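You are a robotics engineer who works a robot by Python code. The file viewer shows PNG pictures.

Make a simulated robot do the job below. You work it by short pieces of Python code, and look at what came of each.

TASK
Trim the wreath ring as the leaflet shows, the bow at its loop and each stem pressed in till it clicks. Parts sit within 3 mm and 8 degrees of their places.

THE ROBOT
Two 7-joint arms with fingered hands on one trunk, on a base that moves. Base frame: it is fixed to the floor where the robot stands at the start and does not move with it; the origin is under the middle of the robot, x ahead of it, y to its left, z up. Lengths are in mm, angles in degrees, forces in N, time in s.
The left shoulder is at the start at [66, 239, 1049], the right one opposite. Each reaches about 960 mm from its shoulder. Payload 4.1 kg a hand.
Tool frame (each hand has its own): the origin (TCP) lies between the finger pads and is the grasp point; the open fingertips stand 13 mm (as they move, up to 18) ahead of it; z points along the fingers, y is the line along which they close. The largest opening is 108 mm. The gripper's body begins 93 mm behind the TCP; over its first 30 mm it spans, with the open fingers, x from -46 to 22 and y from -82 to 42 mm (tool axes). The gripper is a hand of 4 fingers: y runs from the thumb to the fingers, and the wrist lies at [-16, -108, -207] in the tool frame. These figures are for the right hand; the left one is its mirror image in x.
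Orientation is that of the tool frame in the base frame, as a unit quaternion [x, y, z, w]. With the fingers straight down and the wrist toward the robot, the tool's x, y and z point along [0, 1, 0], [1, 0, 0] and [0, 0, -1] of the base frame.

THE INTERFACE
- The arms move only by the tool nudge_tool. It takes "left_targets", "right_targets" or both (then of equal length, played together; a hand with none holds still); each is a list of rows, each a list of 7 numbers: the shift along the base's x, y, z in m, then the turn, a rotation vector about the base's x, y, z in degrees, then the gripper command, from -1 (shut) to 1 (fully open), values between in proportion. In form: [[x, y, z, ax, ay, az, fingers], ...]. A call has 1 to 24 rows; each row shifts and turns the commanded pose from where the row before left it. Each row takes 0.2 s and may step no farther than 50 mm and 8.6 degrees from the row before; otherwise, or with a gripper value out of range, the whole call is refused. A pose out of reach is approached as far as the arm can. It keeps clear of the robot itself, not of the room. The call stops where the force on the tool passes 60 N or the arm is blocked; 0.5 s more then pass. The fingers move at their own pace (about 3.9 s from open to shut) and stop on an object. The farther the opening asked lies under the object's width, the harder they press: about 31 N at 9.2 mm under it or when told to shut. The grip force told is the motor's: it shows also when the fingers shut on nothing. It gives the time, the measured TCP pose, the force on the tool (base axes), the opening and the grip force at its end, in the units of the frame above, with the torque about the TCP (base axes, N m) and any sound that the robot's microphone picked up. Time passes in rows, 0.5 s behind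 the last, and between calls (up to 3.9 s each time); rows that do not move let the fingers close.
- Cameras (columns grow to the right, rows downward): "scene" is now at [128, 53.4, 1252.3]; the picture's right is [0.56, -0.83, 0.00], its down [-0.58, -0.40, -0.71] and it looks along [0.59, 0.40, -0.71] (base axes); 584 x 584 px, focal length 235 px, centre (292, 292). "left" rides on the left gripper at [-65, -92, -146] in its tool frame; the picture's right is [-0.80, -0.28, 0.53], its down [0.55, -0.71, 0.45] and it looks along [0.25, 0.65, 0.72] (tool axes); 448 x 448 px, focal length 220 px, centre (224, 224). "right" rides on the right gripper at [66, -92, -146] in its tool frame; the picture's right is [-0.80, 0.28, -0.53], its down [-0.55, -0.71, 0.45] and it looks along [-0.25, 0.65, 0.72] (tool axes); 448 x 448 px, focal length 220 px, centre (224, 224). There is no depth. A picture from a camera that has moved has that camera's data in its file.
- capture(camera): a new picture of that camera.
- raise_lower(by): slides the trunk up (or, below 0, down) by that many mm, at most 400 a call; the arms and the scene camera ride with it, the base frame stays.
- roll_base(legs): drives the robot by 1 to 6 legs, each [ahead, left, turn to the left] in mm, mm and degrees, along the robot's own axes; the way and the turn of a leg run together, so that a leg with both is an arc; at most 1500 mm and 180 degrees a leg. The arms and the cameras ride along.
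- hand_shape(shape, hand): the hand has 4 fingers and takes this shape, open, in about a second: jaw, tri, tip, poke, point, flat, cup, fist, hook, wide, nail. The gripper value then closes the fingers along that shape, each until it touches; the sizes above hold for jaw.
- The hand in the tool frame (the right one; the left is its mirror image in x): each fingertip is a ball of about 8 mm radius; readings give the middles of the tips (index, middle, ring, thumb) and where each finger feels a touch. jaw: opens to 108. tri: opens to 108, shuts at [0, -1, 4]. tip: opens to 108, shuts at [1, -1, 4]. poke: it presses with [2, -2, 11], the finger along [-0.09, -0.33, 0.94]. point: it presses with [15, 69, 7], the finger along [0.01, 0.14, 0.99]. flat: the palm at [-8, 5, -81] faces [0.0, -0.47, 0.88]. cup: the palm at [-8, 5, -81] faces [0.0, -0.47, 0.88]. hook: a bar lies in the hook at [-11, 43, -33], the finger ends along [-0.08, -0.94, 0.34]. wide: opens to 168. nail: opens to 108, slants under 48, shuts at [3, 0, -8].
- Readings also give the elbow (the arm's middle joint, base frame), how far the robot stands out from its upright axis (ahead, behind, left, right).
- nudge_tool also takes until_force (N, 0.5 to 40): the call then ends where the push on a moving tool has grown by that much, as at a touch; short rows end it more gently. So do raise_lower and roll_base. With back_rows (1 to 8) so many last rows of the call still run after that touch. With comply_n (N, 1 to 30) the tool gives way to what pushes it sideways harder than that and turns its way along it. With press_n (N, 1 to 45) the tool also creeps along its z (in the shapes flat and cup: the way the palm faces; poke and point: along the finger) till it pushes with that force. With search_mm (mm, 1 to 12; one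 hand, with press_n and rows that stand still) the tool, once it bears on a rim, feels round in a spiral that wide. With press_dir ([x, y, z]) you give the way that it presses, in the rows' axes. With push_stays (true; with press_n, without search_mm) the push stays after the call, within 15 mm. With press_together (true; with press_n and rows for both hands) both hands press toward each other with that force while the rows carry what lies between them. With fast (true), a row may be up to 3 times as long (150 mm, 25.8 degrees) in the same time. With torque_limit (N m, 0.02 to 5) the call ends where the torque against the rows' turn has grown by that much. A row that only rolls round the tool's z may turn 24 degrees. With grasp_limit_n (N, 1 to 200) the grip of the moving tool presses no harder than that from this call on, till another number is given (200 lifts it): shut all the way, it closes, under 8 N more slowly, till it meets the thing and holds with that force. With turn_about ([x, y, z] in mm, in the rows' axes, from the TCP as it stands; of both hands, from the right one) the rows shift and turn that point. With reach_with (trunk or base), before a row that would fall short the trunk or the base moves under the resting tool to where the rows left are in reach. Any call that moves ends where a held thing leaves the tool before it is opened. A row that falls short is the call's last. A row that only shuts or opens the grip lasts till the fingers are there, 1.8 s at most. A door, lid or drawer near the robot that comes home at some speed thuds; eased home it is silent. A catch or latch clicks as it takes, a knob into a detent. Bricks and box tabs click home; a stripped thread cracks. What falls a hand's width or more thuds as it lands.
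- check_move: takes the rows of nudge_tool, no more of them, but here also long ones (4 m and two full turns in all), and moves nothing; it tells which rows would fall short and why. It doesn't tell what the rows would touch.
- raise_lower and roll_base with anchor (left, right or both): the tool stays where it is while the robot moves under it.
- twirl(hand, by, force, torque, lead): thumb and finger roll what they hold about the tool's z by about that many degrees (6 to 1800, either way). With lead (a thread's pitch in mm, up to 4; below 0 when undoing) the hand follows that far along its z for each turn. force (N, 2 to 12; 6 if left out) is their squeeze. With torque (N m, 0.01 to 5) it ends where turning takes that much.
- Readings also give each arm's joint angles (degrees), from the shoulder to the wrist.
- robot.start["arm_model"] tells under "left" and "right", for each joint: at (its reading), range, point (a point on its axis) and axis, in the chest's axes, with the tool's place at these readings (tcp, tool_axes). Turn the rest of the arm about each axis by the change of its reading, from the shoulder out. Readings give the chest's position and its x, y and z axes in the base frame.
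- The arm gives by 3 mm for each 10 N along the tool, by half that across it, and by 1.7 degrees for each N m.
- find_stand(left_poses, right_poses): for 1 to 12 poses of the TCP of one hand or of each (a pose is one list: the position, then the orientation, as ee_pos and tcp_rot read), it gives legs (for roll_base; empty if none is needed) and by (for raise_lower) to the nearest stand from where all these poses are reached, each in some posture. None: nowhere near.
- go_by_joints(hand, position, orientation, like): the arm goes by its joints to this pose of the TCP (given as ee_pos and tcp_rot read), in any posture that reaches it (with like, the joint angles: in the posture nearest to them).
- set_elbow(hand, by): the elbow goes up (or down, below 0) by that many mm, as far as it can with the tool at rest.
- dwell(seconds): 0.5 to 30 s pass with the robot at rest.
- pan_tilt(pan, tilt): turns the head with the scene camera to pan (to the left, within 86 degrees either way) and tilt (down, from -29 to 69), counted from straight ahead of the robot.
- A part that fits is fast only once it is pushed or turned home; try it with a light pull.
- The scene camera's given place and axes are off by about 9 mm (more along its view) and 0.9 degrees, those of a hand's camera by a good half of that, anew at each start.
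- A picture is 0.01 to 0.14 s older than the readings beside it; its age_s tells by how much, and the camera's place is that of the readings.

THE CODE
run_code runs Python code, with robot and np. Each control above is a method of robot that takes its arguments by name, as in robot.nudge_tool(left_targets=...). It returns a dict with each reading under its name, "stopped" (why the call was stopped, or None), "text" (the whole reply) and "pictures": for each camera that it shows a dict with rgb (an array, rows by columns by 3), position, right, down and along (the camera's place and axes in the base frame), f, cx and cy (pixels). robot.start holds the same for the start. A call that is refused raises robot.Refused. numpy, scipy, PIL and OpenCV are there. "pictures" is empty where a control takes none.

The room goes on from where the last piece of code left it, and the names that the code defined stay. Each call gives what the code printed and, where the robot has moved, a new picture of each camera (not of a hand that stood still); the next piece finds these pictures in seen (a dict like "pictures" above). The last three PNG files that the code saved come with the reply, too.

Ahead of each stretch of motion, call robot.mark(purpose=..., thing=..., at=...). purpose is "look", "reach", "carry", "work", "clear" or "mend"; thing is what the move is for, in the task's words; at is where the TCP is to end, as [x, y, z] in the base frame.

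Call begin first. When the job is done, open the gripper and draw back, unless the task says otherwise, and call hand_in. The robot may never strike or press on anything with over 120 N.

Request:
begin()

```text
The code runs in /workdir/runs/start0.
time: 0.0
left_ee_pos: [422.4, 525.4, 1099.2]
left_tcp_rot: [0.707, 0.708, 0.0, -0.001]
left_force: [0.7, -0.5, 0.1]
left_moment: [0.0, 0.0, -0.04]
left_grip_width: 107.8
left_grip_force: 0.1
left_shape: jaw
left_fingertips: [[-8.7, 60.8, 3.6], [10.4, 62.3, 4.3], [27.6, 62.6, -0.2], [7.0, -61.5, 2.2]]
left_joint angles: [-10.6, 90.9, 55.6, 121.4, 96.6, -95.7, 30.2]
left_elbow: [68.7, 620.2, 1077.8]
right_ee_pos: [337.7, -9.7, 1203.8]
right_tcp_rot: [0.707, 0.707, -0.001, 0.0]
right_force: [-0.1, -0.2, -0.2]
right_moment: [0.04, -0.04, -0.04]
right_grip_width: 107.9
right_grip_force: 0.1
right_shape: jaw
right_fingertips: [[8.5, 61.2, 4.4], [-10.0, 61.9, 3.5], [-28.0, 61.7, -0.1], [-7.3, -60.6, 2.5]]
right_joint angles: [124.1, 45.4, -47.8, 109.7, -77.0, 115.2, -84.5]
right_elbow: [366.9, -317.5, 1332.5]
trunk travel left (down, up): [-555.0, 385.0]
robot x, y, heading: [-0.4, 3.4, -0.1]
stands out: [504.0, 289.0, 695.0, 388.0]
chest position: [2.4, 2.7, 1048.2]
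chest axes: [[1.0, 0.0, -0.0024], [0.0, 1.0, -0.0019], [0.0024, 0.0019, 1.0]]
head pan, tilt: [34.2, 44.7]
at 0 s; pictures: scene, right, left
```

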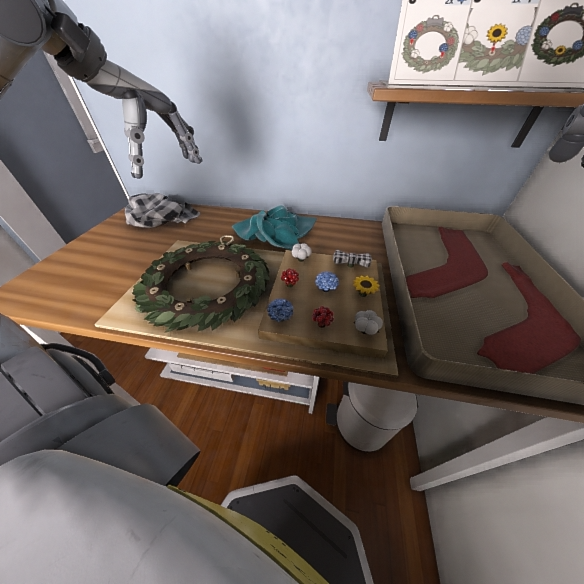

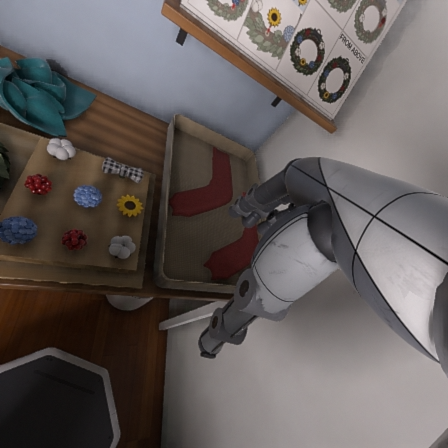

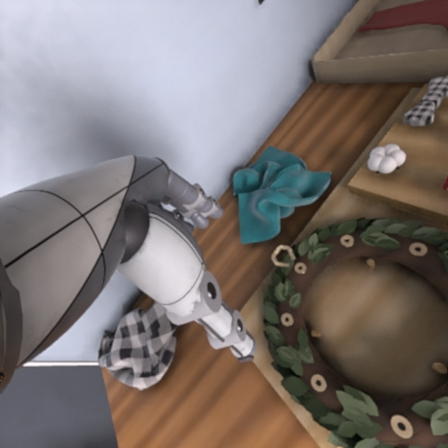

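```python
from PIL import Image
import json
print(robot.start.keys())
P0=robot.start['pictures']
for k,p in P0.items():
    print(k,{a:(b if a!='rgb' else b.shape) for a,b in p.items()})
print(json.dumps(robot.start['arm_model']))
def crop(p,box,s,name):
    im=Image.fromarray(np.asarray(p['rgb']).astype(np.uint8)).crop(box)
    im=im.resize((int(im.width*s),int(im.height*s)),Image.LANCZOS); im.save(name)
crop(P0['scene'],(110,210,410,390),4,'a.png')
robot.mark(purpose='look',thing='leaflet',at=[337.7,-9.7,1203.8])
r=robot.pan_tilt(pan=0,tilt=5)
print(r['text'])
```

```text
dict_keys(['stopped', 'text', 'time', 'left_ee_pos', 'left_tcp_rot', 'left_force', 'left_moment', 'left_grip_width', 'left_grip_force', 'left_shape', 'left_fingertips', 'left_joint angles', 'left_elbow', 'right_ee_pos', 'right_tcp_rot', 'right_force', 'right_moment', 'right_grip_width', 'right_grip_force', 'right_shape', 'right_fingertips', 'right_joint angles', 'right_elbow', 'trunk travel left (down, up)', 'robot x, y, heading', 'stands out', 'chest position', 'chest axes', 'head pan, tilt', 'pictures', 'arm_model'])
scene {'position': array([ 128. ,   53.4, 1252.3]), 'right': array([ 5.623e-01, -8.270e-01,  2.000e-04]), 'down': array([-0.5833, -0.3968, -0.7087]), 'along': array([ 0.5862,  0.3984, -0.7055]), 'f': 234.7, 'cx': 292.0, 'cy': 292.0, 'age_s': 0.1, 'rgb': (584, 584, 3)}
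right {'position': array([ 245.7,   55.8, 1350.6]), 'right': array([ 0.2844, -0.7978,  0.5316]), 'down': array([-0.705 , -0.5498, -0.448 ]), 'along': array([ 0.6497, -0.2474, -0.7188]), 'f': 219.7, 'cx': 224.0, 'cy': 224.0, 'age_s': 0.114, 'rgb': (448, 448, 3)}
left {'position': array([ 329.9,  461.9, 1245.3]), 'right': array([-0.2829, -0.7977, -0.5326]), 'down': array([-0.7059,  0.5491, -0.4474]), 'along': array([ 0.6493,  0.2494, -0.7184]), 'f': 219.7, 'cx': 224.0, 'cy': 224.0, 'age_s': 0.084, 'rgb': (448, 448, 3)}
{"left": {"at": [-10.61, 90.86, 55.55, 121.43, 96.64, -95.73, 30.21], "range": [[-66.0, 170.0], [-23.0, 147.0], [-147.0, 147.0], [2.0, 144.0], [-164.0, 164.0], [-115.0, 115.0], [-172.0, 172.0]], "point": [[67.4, 163.6, 0.8], [63.4, 237.1, 1.3], [57.5, 351.8, 3.7], [65.7, 620.1, 32.0], [141.7, 594.1, 107.5], [308.0, 537.5, 261.7], [341.3, 537.7, 217.9]], "axis": [[0.0007, -0.9548, -0.2974], [0.9833, 0.0547, -0.1734], [0.0518, -0.9984, -0.0214], [0.7124, 0.052, -0.6999], [-0.6242, 0.5028, -0.598], [-0.401, -0.8631, -0.3071], [-0.6048, -0.0023, 0.7964]], "slides": [false, false, false, false, false, false, false], "tcp": [417.0, 522.0, 55.1], "tool_axes": [[0.0004, 1.0, 0.0032], [1.0, -0.0004, 0.0038], [0.0038, 0.0032, -1.0]]}, "right": {"at": [124.06, 45.35, -47.81, 109.67, -77.03, 115.22, -84.46], "range": [[-66.0, 170.0], [-23.0, 147.0], [-147.0, 147.0], [2.0, 144.0], [-164.0, 164.0], [-115.0, 115.0], [-172.0, 172.0]], "point": [[67.4, -167.7, 0.1], [85.4, -231.3, 32.5], [169.1, -266.5, 102.8], [361.7, -321.9, 283.6], [347.8, -227.0, 338.0], [222.5, -31.4, 363.9], [255.8, -31.2, 320.1]], "axis": [[-0.0007, -0.9559, 0.2937], [0.562, -0.2433, -0.7906], [0.7289, -0.3062, 0.6124], [-0.679, -0.4378, 0.5893], [-0.3278, 0.8991, 0.2902], [-0.7925, -0.0945, -0.6025],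 [0.6049, 0.0037, -0.7963]], "slides": [false, false, false, false, false, false, false], "tcp": [331.5, -14.2, 157.4], "tool_axes": [[-0.0006, 1.0, 0.0042], [1.0, 0.0006, 0.0039], [0.0039, 0.0042, -1.0]]}}
time: 1.5
left_ee_pos: [421.9, 525.5, 1098.9]
left_tcp_rot: [0.707, 0.708, 0.0, 0.0]
left_force: [-0.1, 0.2, -0.1]
left_moment: [0.03, -0.01, -0.02]
left_grip_width: 107.8
left_grip_force: 0.1
left_shape: jaw
left_fingertips: [[-8.7, 60.8, 3.6], [10.4, 62.3, 4.3], [27.6, 62.6, -0.2], [7.0, -61.5, 2.2]]
left_joint angles: [-10.6, 90.8, 55.6, 121.4, 96.7, -95.8, 30.2]
left_elbow: [68.1, 624.5, 1078.6]
right_ee_pos: [337.9, -9.5, 1203.6]
right_tcp_rot: [0.707, 0.707, -0.001, 0.0]
right_force: [0.0, 0.0, -0.2]
right_moment: [0.03, -0.02, 0.02]
right_grip_width: 107.9
right_grip_force: 0.0
right_shape: jaw
right_fingertips: [[8.5, 61.2, 4.4], [-10.0, 61.9, 3.5], [-28.0, 61.7, -0.1], [-7.3, -60.6, 2.5]]
right_joint angles: [124.0, 45.3, -47.9, 109.6, -77.0, 115.2, -84.5]
right_elbow: [366.9, -317.5, 1332.5]
trunk travel left (down, up): [-555.0, 385.0]
robot x, y, heading: [-0.4, 3.4, -0.1]
stands out: [504.0, 289.0, 695.0, 388.0]
chest position: [2.3, 2.7, 1048.2]
chest axes: [[1.0, 0.0, -0.0024], [0.0, 1.0, -0.0019], [0.0024, 0.0019, 1.0]]
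head pan, tilt: [0.0, 4.9]
at 1 s; pictures: scene, a.png
```

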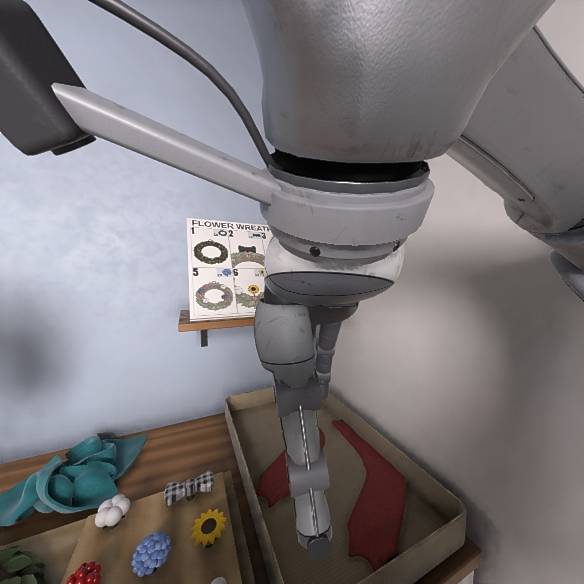

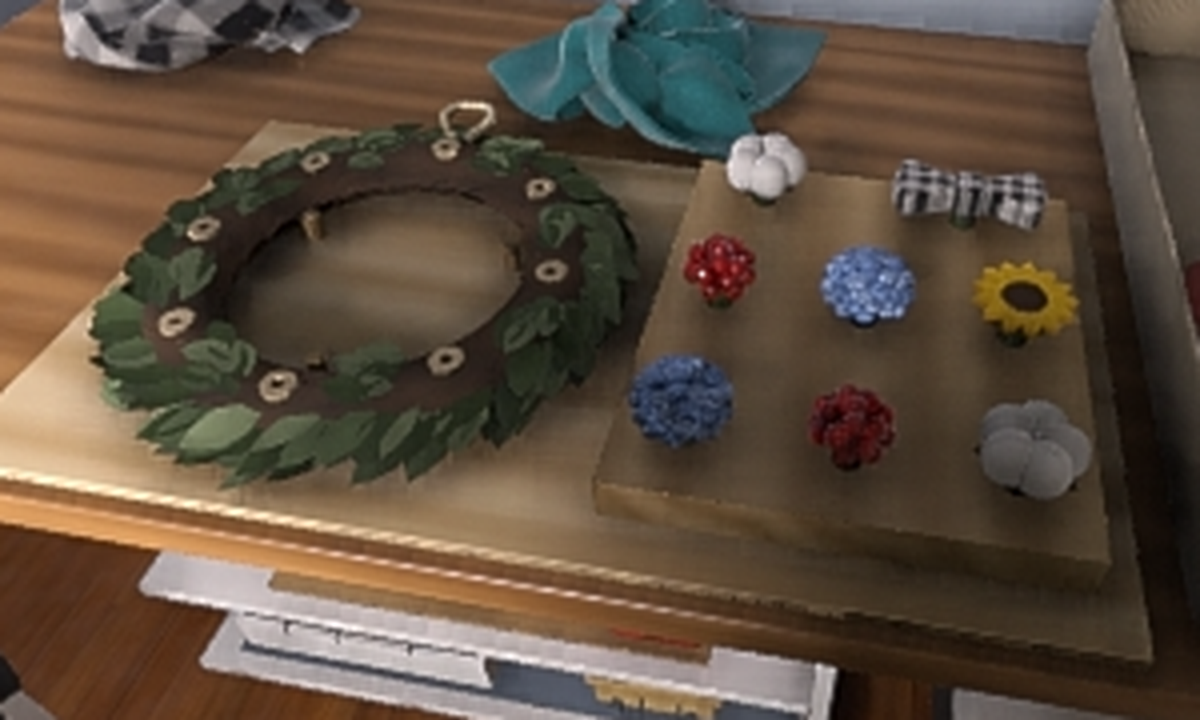

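```python
P1=dict(seen)
crop(P1['scene'],(175,210,285,330),9,'a.png')
crop(P0['right'],(170,0,420,130),5,'b.png')
crop(P0['scene'],(380,0,584,100),6,'c.png')
print({a:b for a,b in P1['scene'].items() if a!='rgb'})
```

```text
{'position': array([ 157.7,    2.5, 1323. ]), 'right': array([-7.0e-04, -1.0e+00,  1.9e-03]), 'down': array([-0.088 , -0.0019, -0.9961]), 'along': array([ 9.961e-01, -9.000e-04, -8.800e-02]), 'f': 234.7, 'cx': 292.0, 'cy': 292.0, 'age_s': 0.098}
at 1 s; pictures: a.png, b.png, c.png
```

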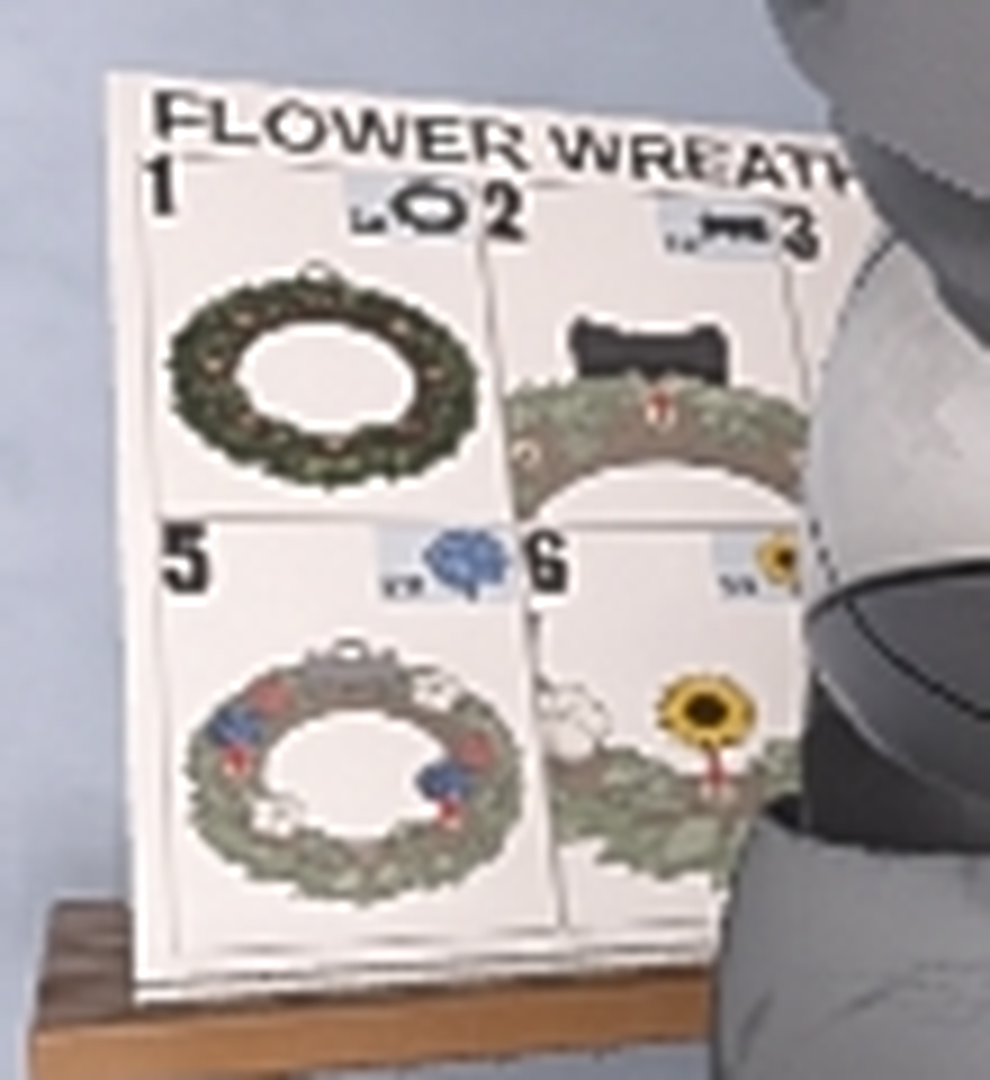

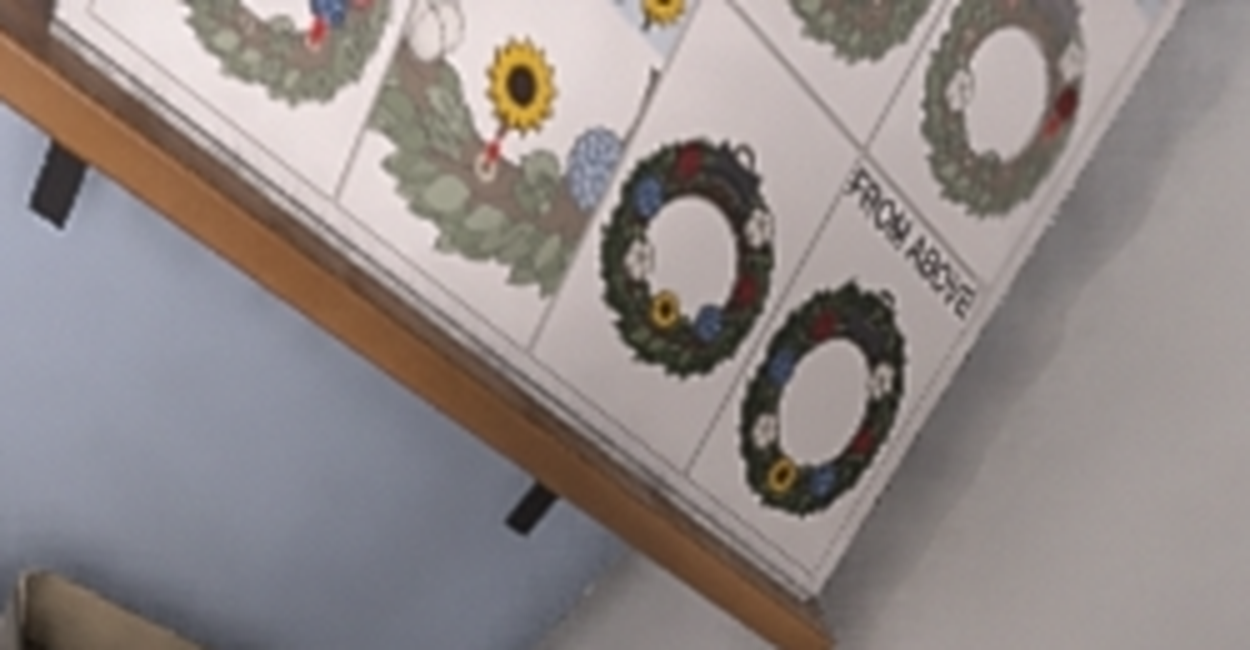

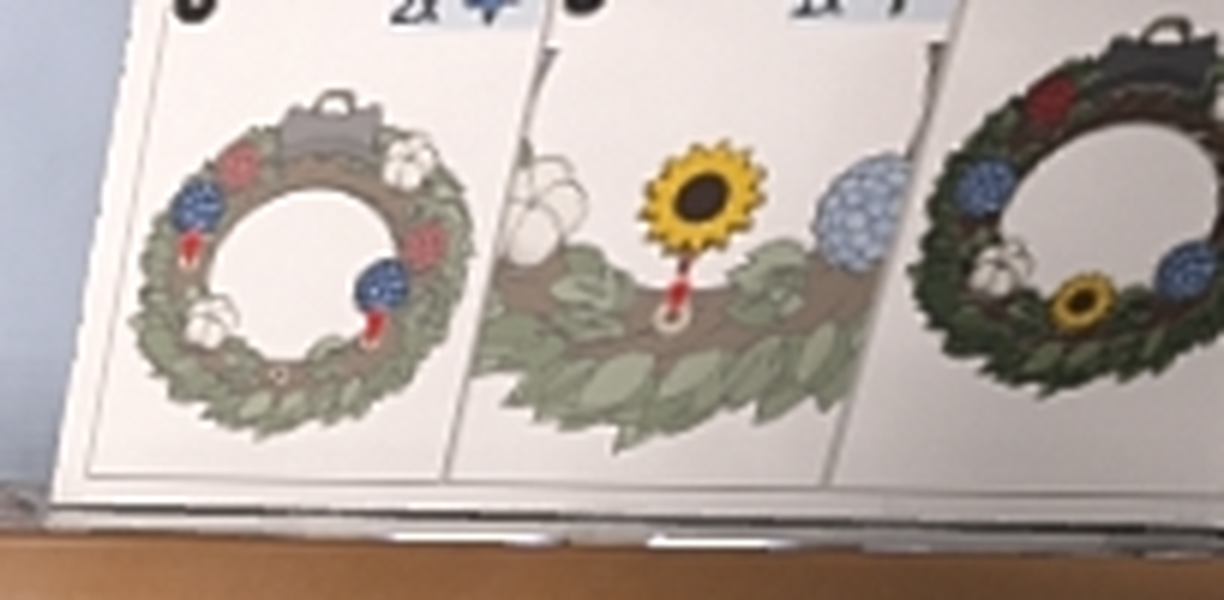

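```python
from scipy.spatial.transform import Rotation as Rot
np.set_printoptions(precision=2,suppress=True,linewidth=160)
def ray(p,u,v):
    d=np.array(p['along'])+np.array(p['right'])*(u-p['cx'])/p['f']+np.array(p['down'])*(v-p['cy'])/p['f']
    return np.array(p['position'],float),d/np.linalg.norm(d)
def proj(p,X):
    d=np.array(X,float)-p['position']; z=d@p['along']
    return np.stack([p['cx']+p['f']*(d@p['right'])/z,p['cy']+p['f']*(d@p['down'])/z],-1)
def tri(obs):
    A=np.zeros((3,3));b=np.zeros(3)
    for p,u,v in obs:
        o,d=ray(p,u,v);M=np.eye(3)-np.outer(d,d);A+=M;b+=M@o
    X=np.linalg.solve(A,b)
    return X,[np.round(proj(p,X)-[u,v],1).tolist() for p,u,v in obs]
def onz(p,u,v,z):
    o,d=ray(p,u,v);return o+d*(z-o[2])/d[2]
S,L,R=P0['scene'],P0['left'],P0['right']
hs=[(221.5,247.25),(245,256.75),(247.75,277.5),(221.5,300),(179.5,306.25),(154,290.25),(160.75,267),(188.75,250)]
hl={0:(301,268),1:(347,241),2:(418,249),7:(287,319),6:(319,382),5:(401,425)}
for k in hl: print(k,*tri([(S,*hs[k]),(L,*hl[k])]))
fs={'cotA':(301.5,251),'bow':(352.5,258.5),'berA':(290,277),'bluA':(327,281),'sun':(366.3,284),'bluB':(280.5,310),'berB':(323,316),'cotB':(368.5,322)}
fr={'cotA':(61,148),'bow':(123,169),'berA':(38,184),'bluA':(87,196),'sun':(130,205),'bluB':(17,230),'berB':(74,239),'cotB':(122,246)}
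for k in fs: print(k,*tri([(S,*fs[k]),(R,*fr[k])]))
crop(L,(240,200,448,448),5,'a.png')
crop(R,(0,120,170,300),6,'b.png')
crop(P1['scene'],(50,455,250,584),6,'c.png')
```

```text
0 [459.93 492.43 905.93] [[3.0, -2.0], [1.2, 6.2]]
1 [463.04 415.26 905.05] [[2.5, -2.0], [1.4, 5.5]]
2 [409.77 357.83 903.48] [[3.1, -2.2], [2.2, 6.9]]
7 [403.14 547.78 907.33] [[4.1, -1.8], [1.0, 8.4]]
6 [323.81 547.62 903.12] [[5.6, -1.4], [1.5, 12.6]]
5 [268.79 490.98 901.28] [[6.4, -1.5], [4.4, 17.0]]
cotA [576.08 321.02 885.68] [[1.9, 0.7], [-2.9, -1.5]]
bow [630.78 200.42 879.21] [[0.8, 0.3], [-0.8, -0.5]]
berA [476.77 289.87 880.64] [[2.2, 0.8], [-3.5, -1.4]]
bluA [508.18 209.45 886.01] [[1.6, 0.6], [-1.9, -0.9]]
sun [543.54 130.16 891.36] [[1.2, 0.4], [-1.1, -0.6]]
bluB [384.32 250.54 874.62] [[2.5, 0.9], [-4.1, -1.2]]
berB [419.06 170.16 875.83] [[1.6, 0.6], [-1.9, -0.8]]
cotB [454.63  88.84 878.21] [[0.6, 0.3], [-0.6, -0.3]]
at 1 s; pictures: a.png, b.png, c.png
```

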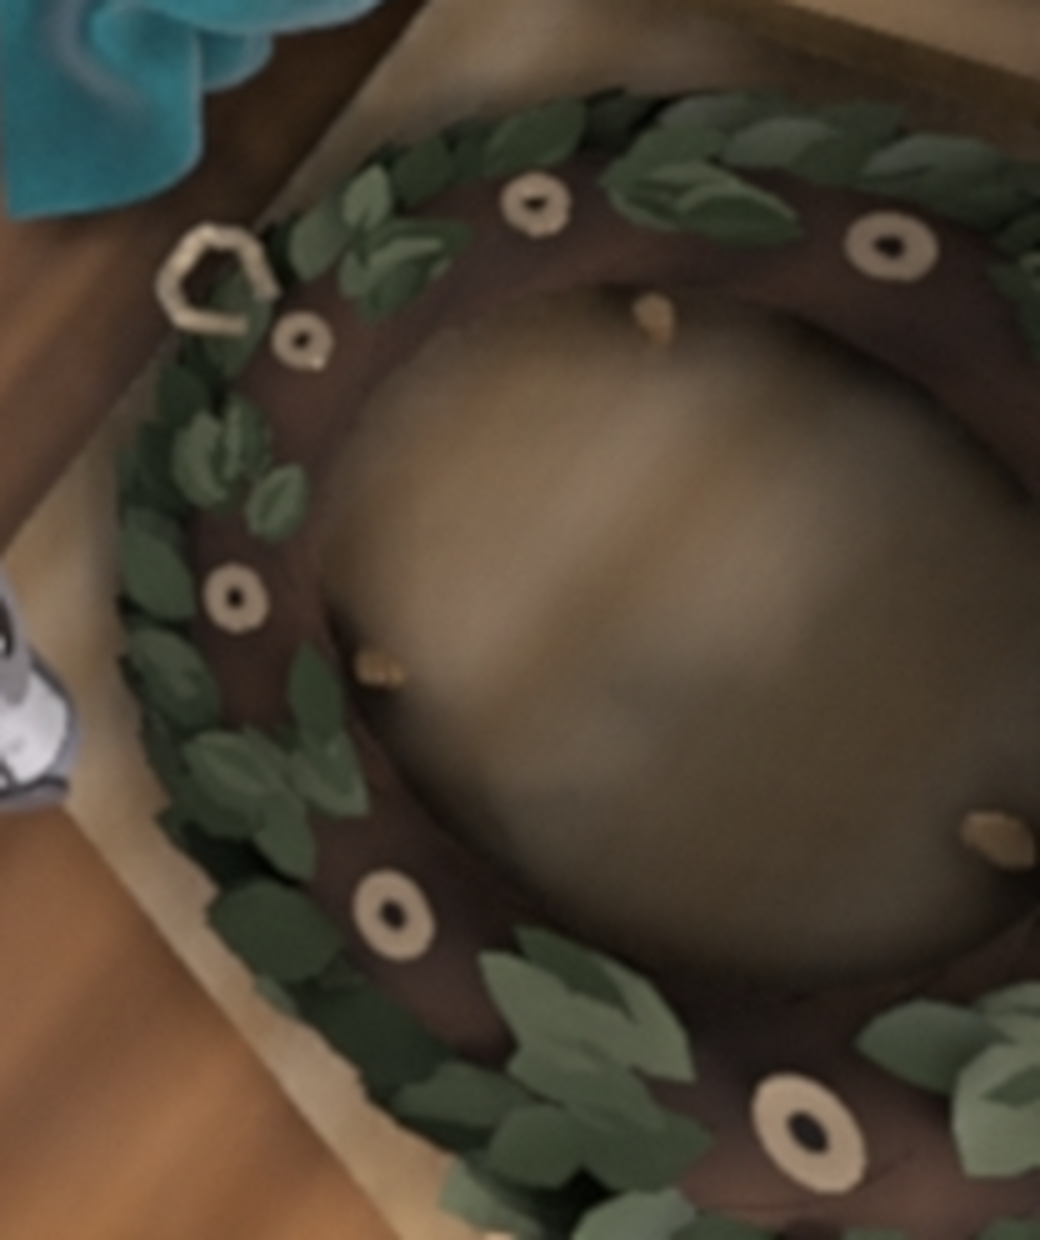

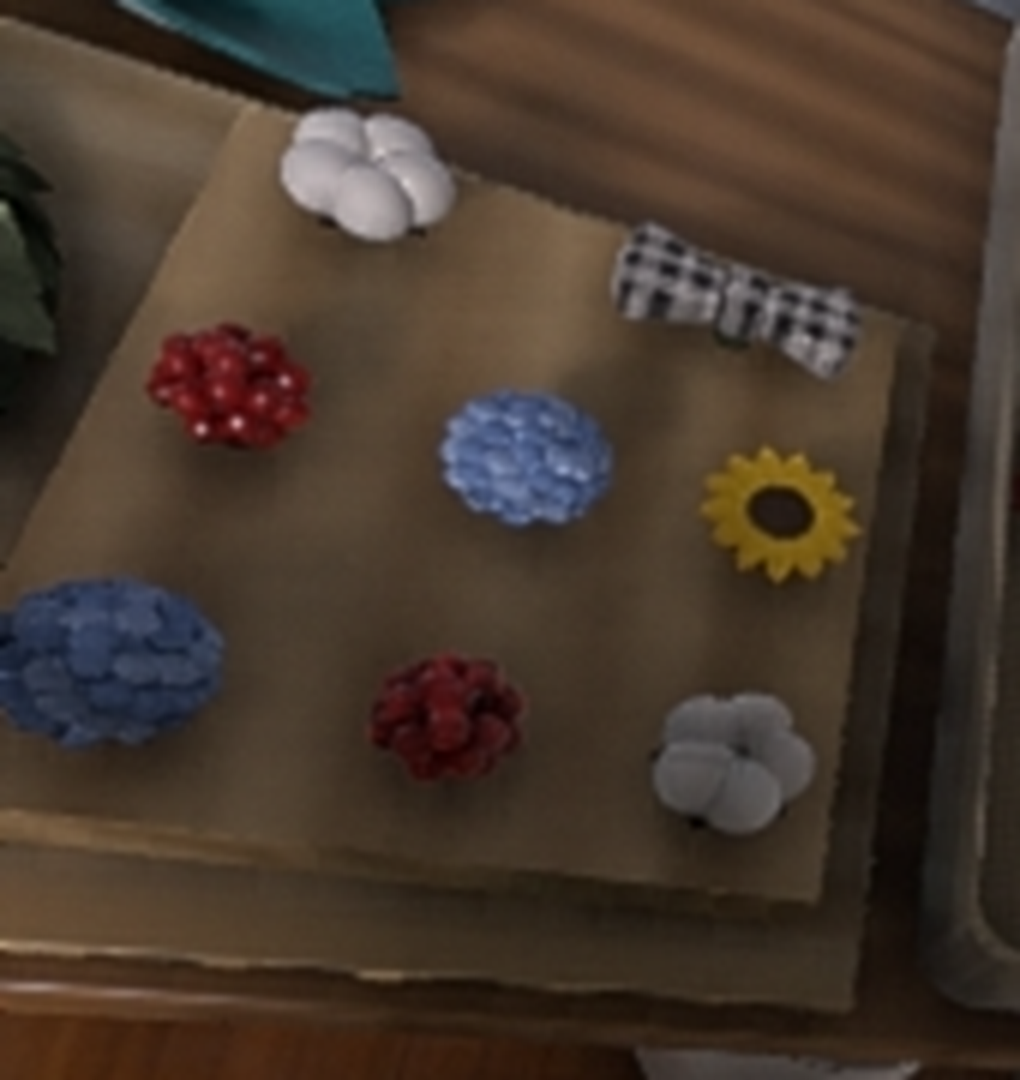

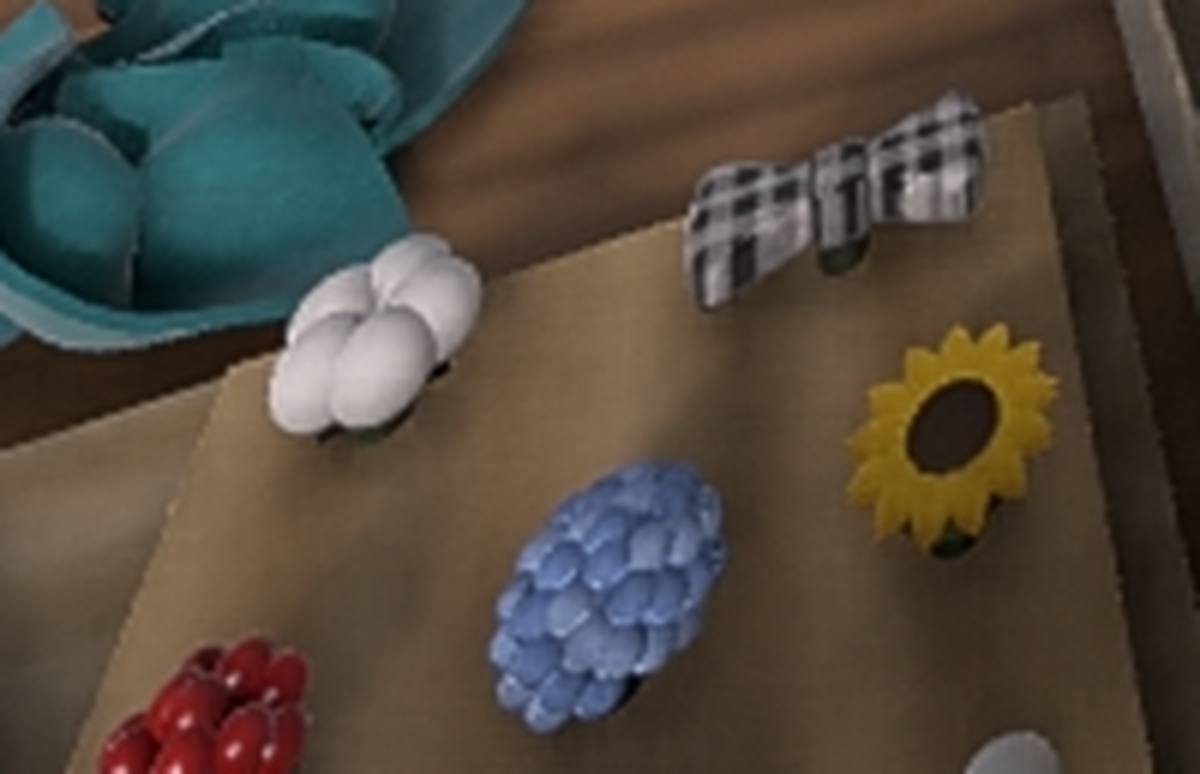

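```python
def avgcap(cam,n=6):
    ps=[robot.capture(camera=cam)['pictures'][cam] for i in range(n)]
    p=dict(ps[-1]); p['rgb']=np.mean([q['rgb'].astype(float) for q in ps],0); return p
robot.mark(purpose='look',thing='leaflet',at=[337.7,-9.7,1203.8])
r=robot.pan_tilt(pan=30,tilt=24)
S2=avgcap('scene')
print({a:b for a,b in S2.items() if a!='rgb'})
crop(S2,(330,90,584,270),5,'a.png')
```

```text
{'position': array([ 143.3,   54.5, 1287.9]), 'right': array([ 0.5 , -0.87,  0.  ]), 'down': array([-0.35, -0.2 , -0.91]), 'along': array([ 0.79,  0.46, -0.41]), 'f': 234.7, 'cx': 292.0, 'cy': 292.0, 'age_s': 0.118}
at 3 s; pictures: scene, a.png
```

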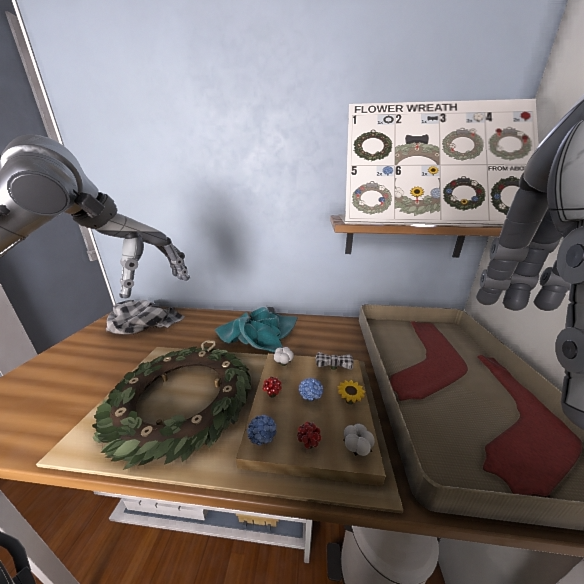

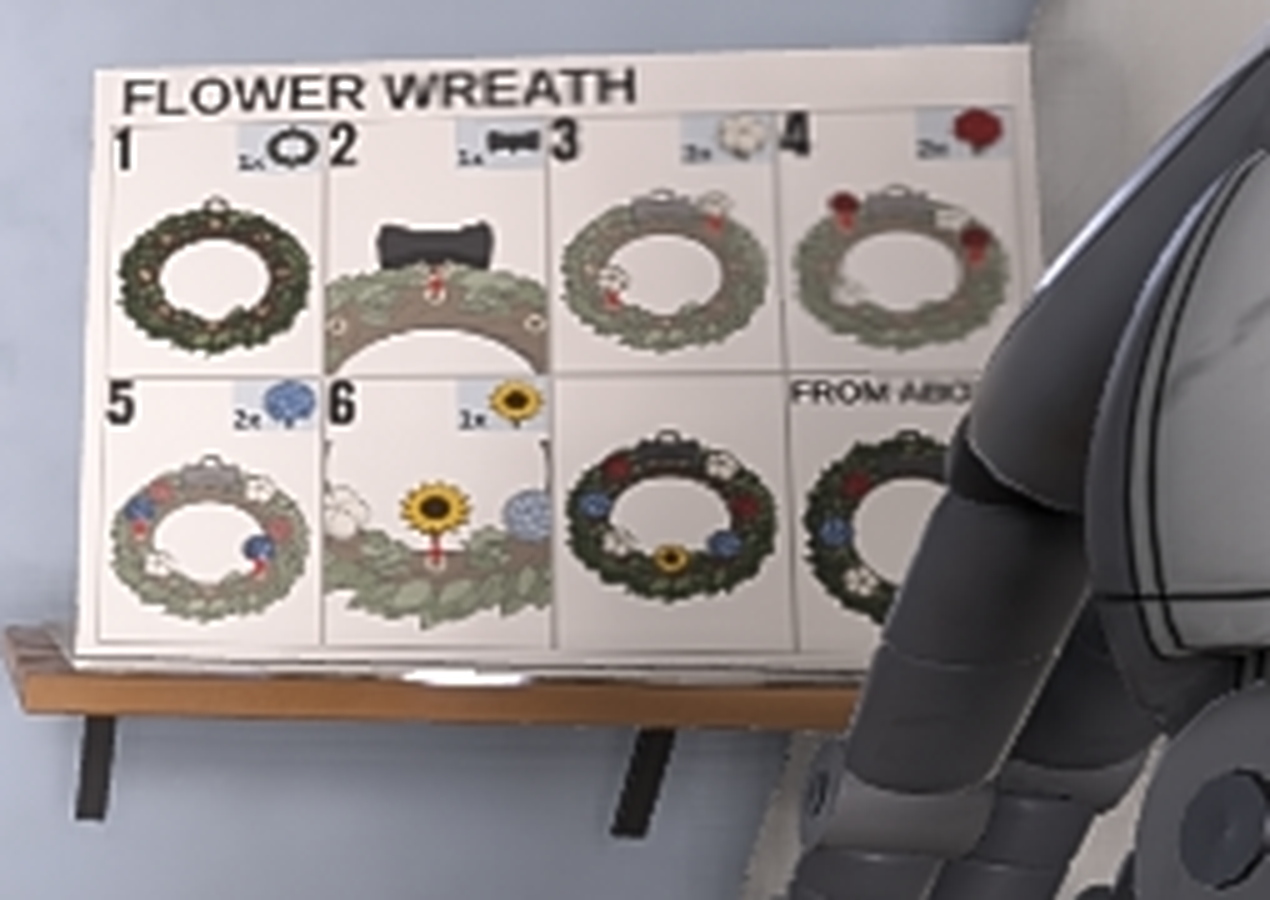

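```python
from PIL import ImageDraw
L2=avgcap('left');R2=avgcap('right')
def gcrop(p,box,s,name,gam=0.75,pts=None,step=10):
    a=np.asarray(p['rgb']).astype(float)/255
    im=Image.fromarray((np.clip(a,0,1)**gam*255).astype(np.uint8)).crop(box)
    im=im.resize((int(im.width*s),int(im.height*s)),Image.BICUBIC)
    d=ImageDraw.Draw(im)
    for x in range((box[0]//step+1)*step,box[2],step):
        d.line([((x-box[0])*s,0),((x-box[0])*s,8)],fill=(255,255,0)); d.text(((x-box[0])*s+2,8),str(x),fill=(255,255,0))
    for y in range((box[1]//step+1)*step,box[3],step):
        d.line([(0,(y-box[1])*s),(8,(y-box[1])*s)],fill=(255,255,0)); d.text((10,(y-box[1])*s-5),str(y),fill=(255,255,0))
    if pts is not None:
        for q in pts:
            x,y=(q[0]-box[0])*s,(q[1]-box[1])*s
            d.ellipse([x-1.5,y-1.5,x+1.5,y+1.5],fill=(0,255,255))
    if name: im.save(name)
    return im
for p in (L2,R2): print({a:b for a,b in p.items() if a!='rgb'})
gcrop(S2,(30,325,270,485),6,'a.png')
gcrop(S2,(225,335,415,520),7,'b.png')
gcrop(L2,(150,50,448,448),3.5,'c.png',step=20)
print(robot.capture(camera='left')['text'])
```

```text
{'position': array([ 329.6,  462. , 1245.2]), 'right': array([-0.28, -0.8 , -0.53]), 'down': array([-0.71,  0.55, -0.45]), 'along': array([ 0.65,  0.25, -0.72]), 'f': 219.7, 'cx': 224.0, 'cy': 224.0, 'age_s': 0.101}
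{'position': array([ 246. ,   56.1, 1350.4]), 'right': array([ 0.28, -0.8 ,  0.53]), 'down': array([-0.71, -0.55, -0.45]), 'along': array([ 0.65, -0.25, -0.72]), 'f': 219.7, 'cx': 224.0, 'cy': 224.0, 'age_s': 0.098}
taken
at 3 s; pictures: a.png, b.png, c.png
```

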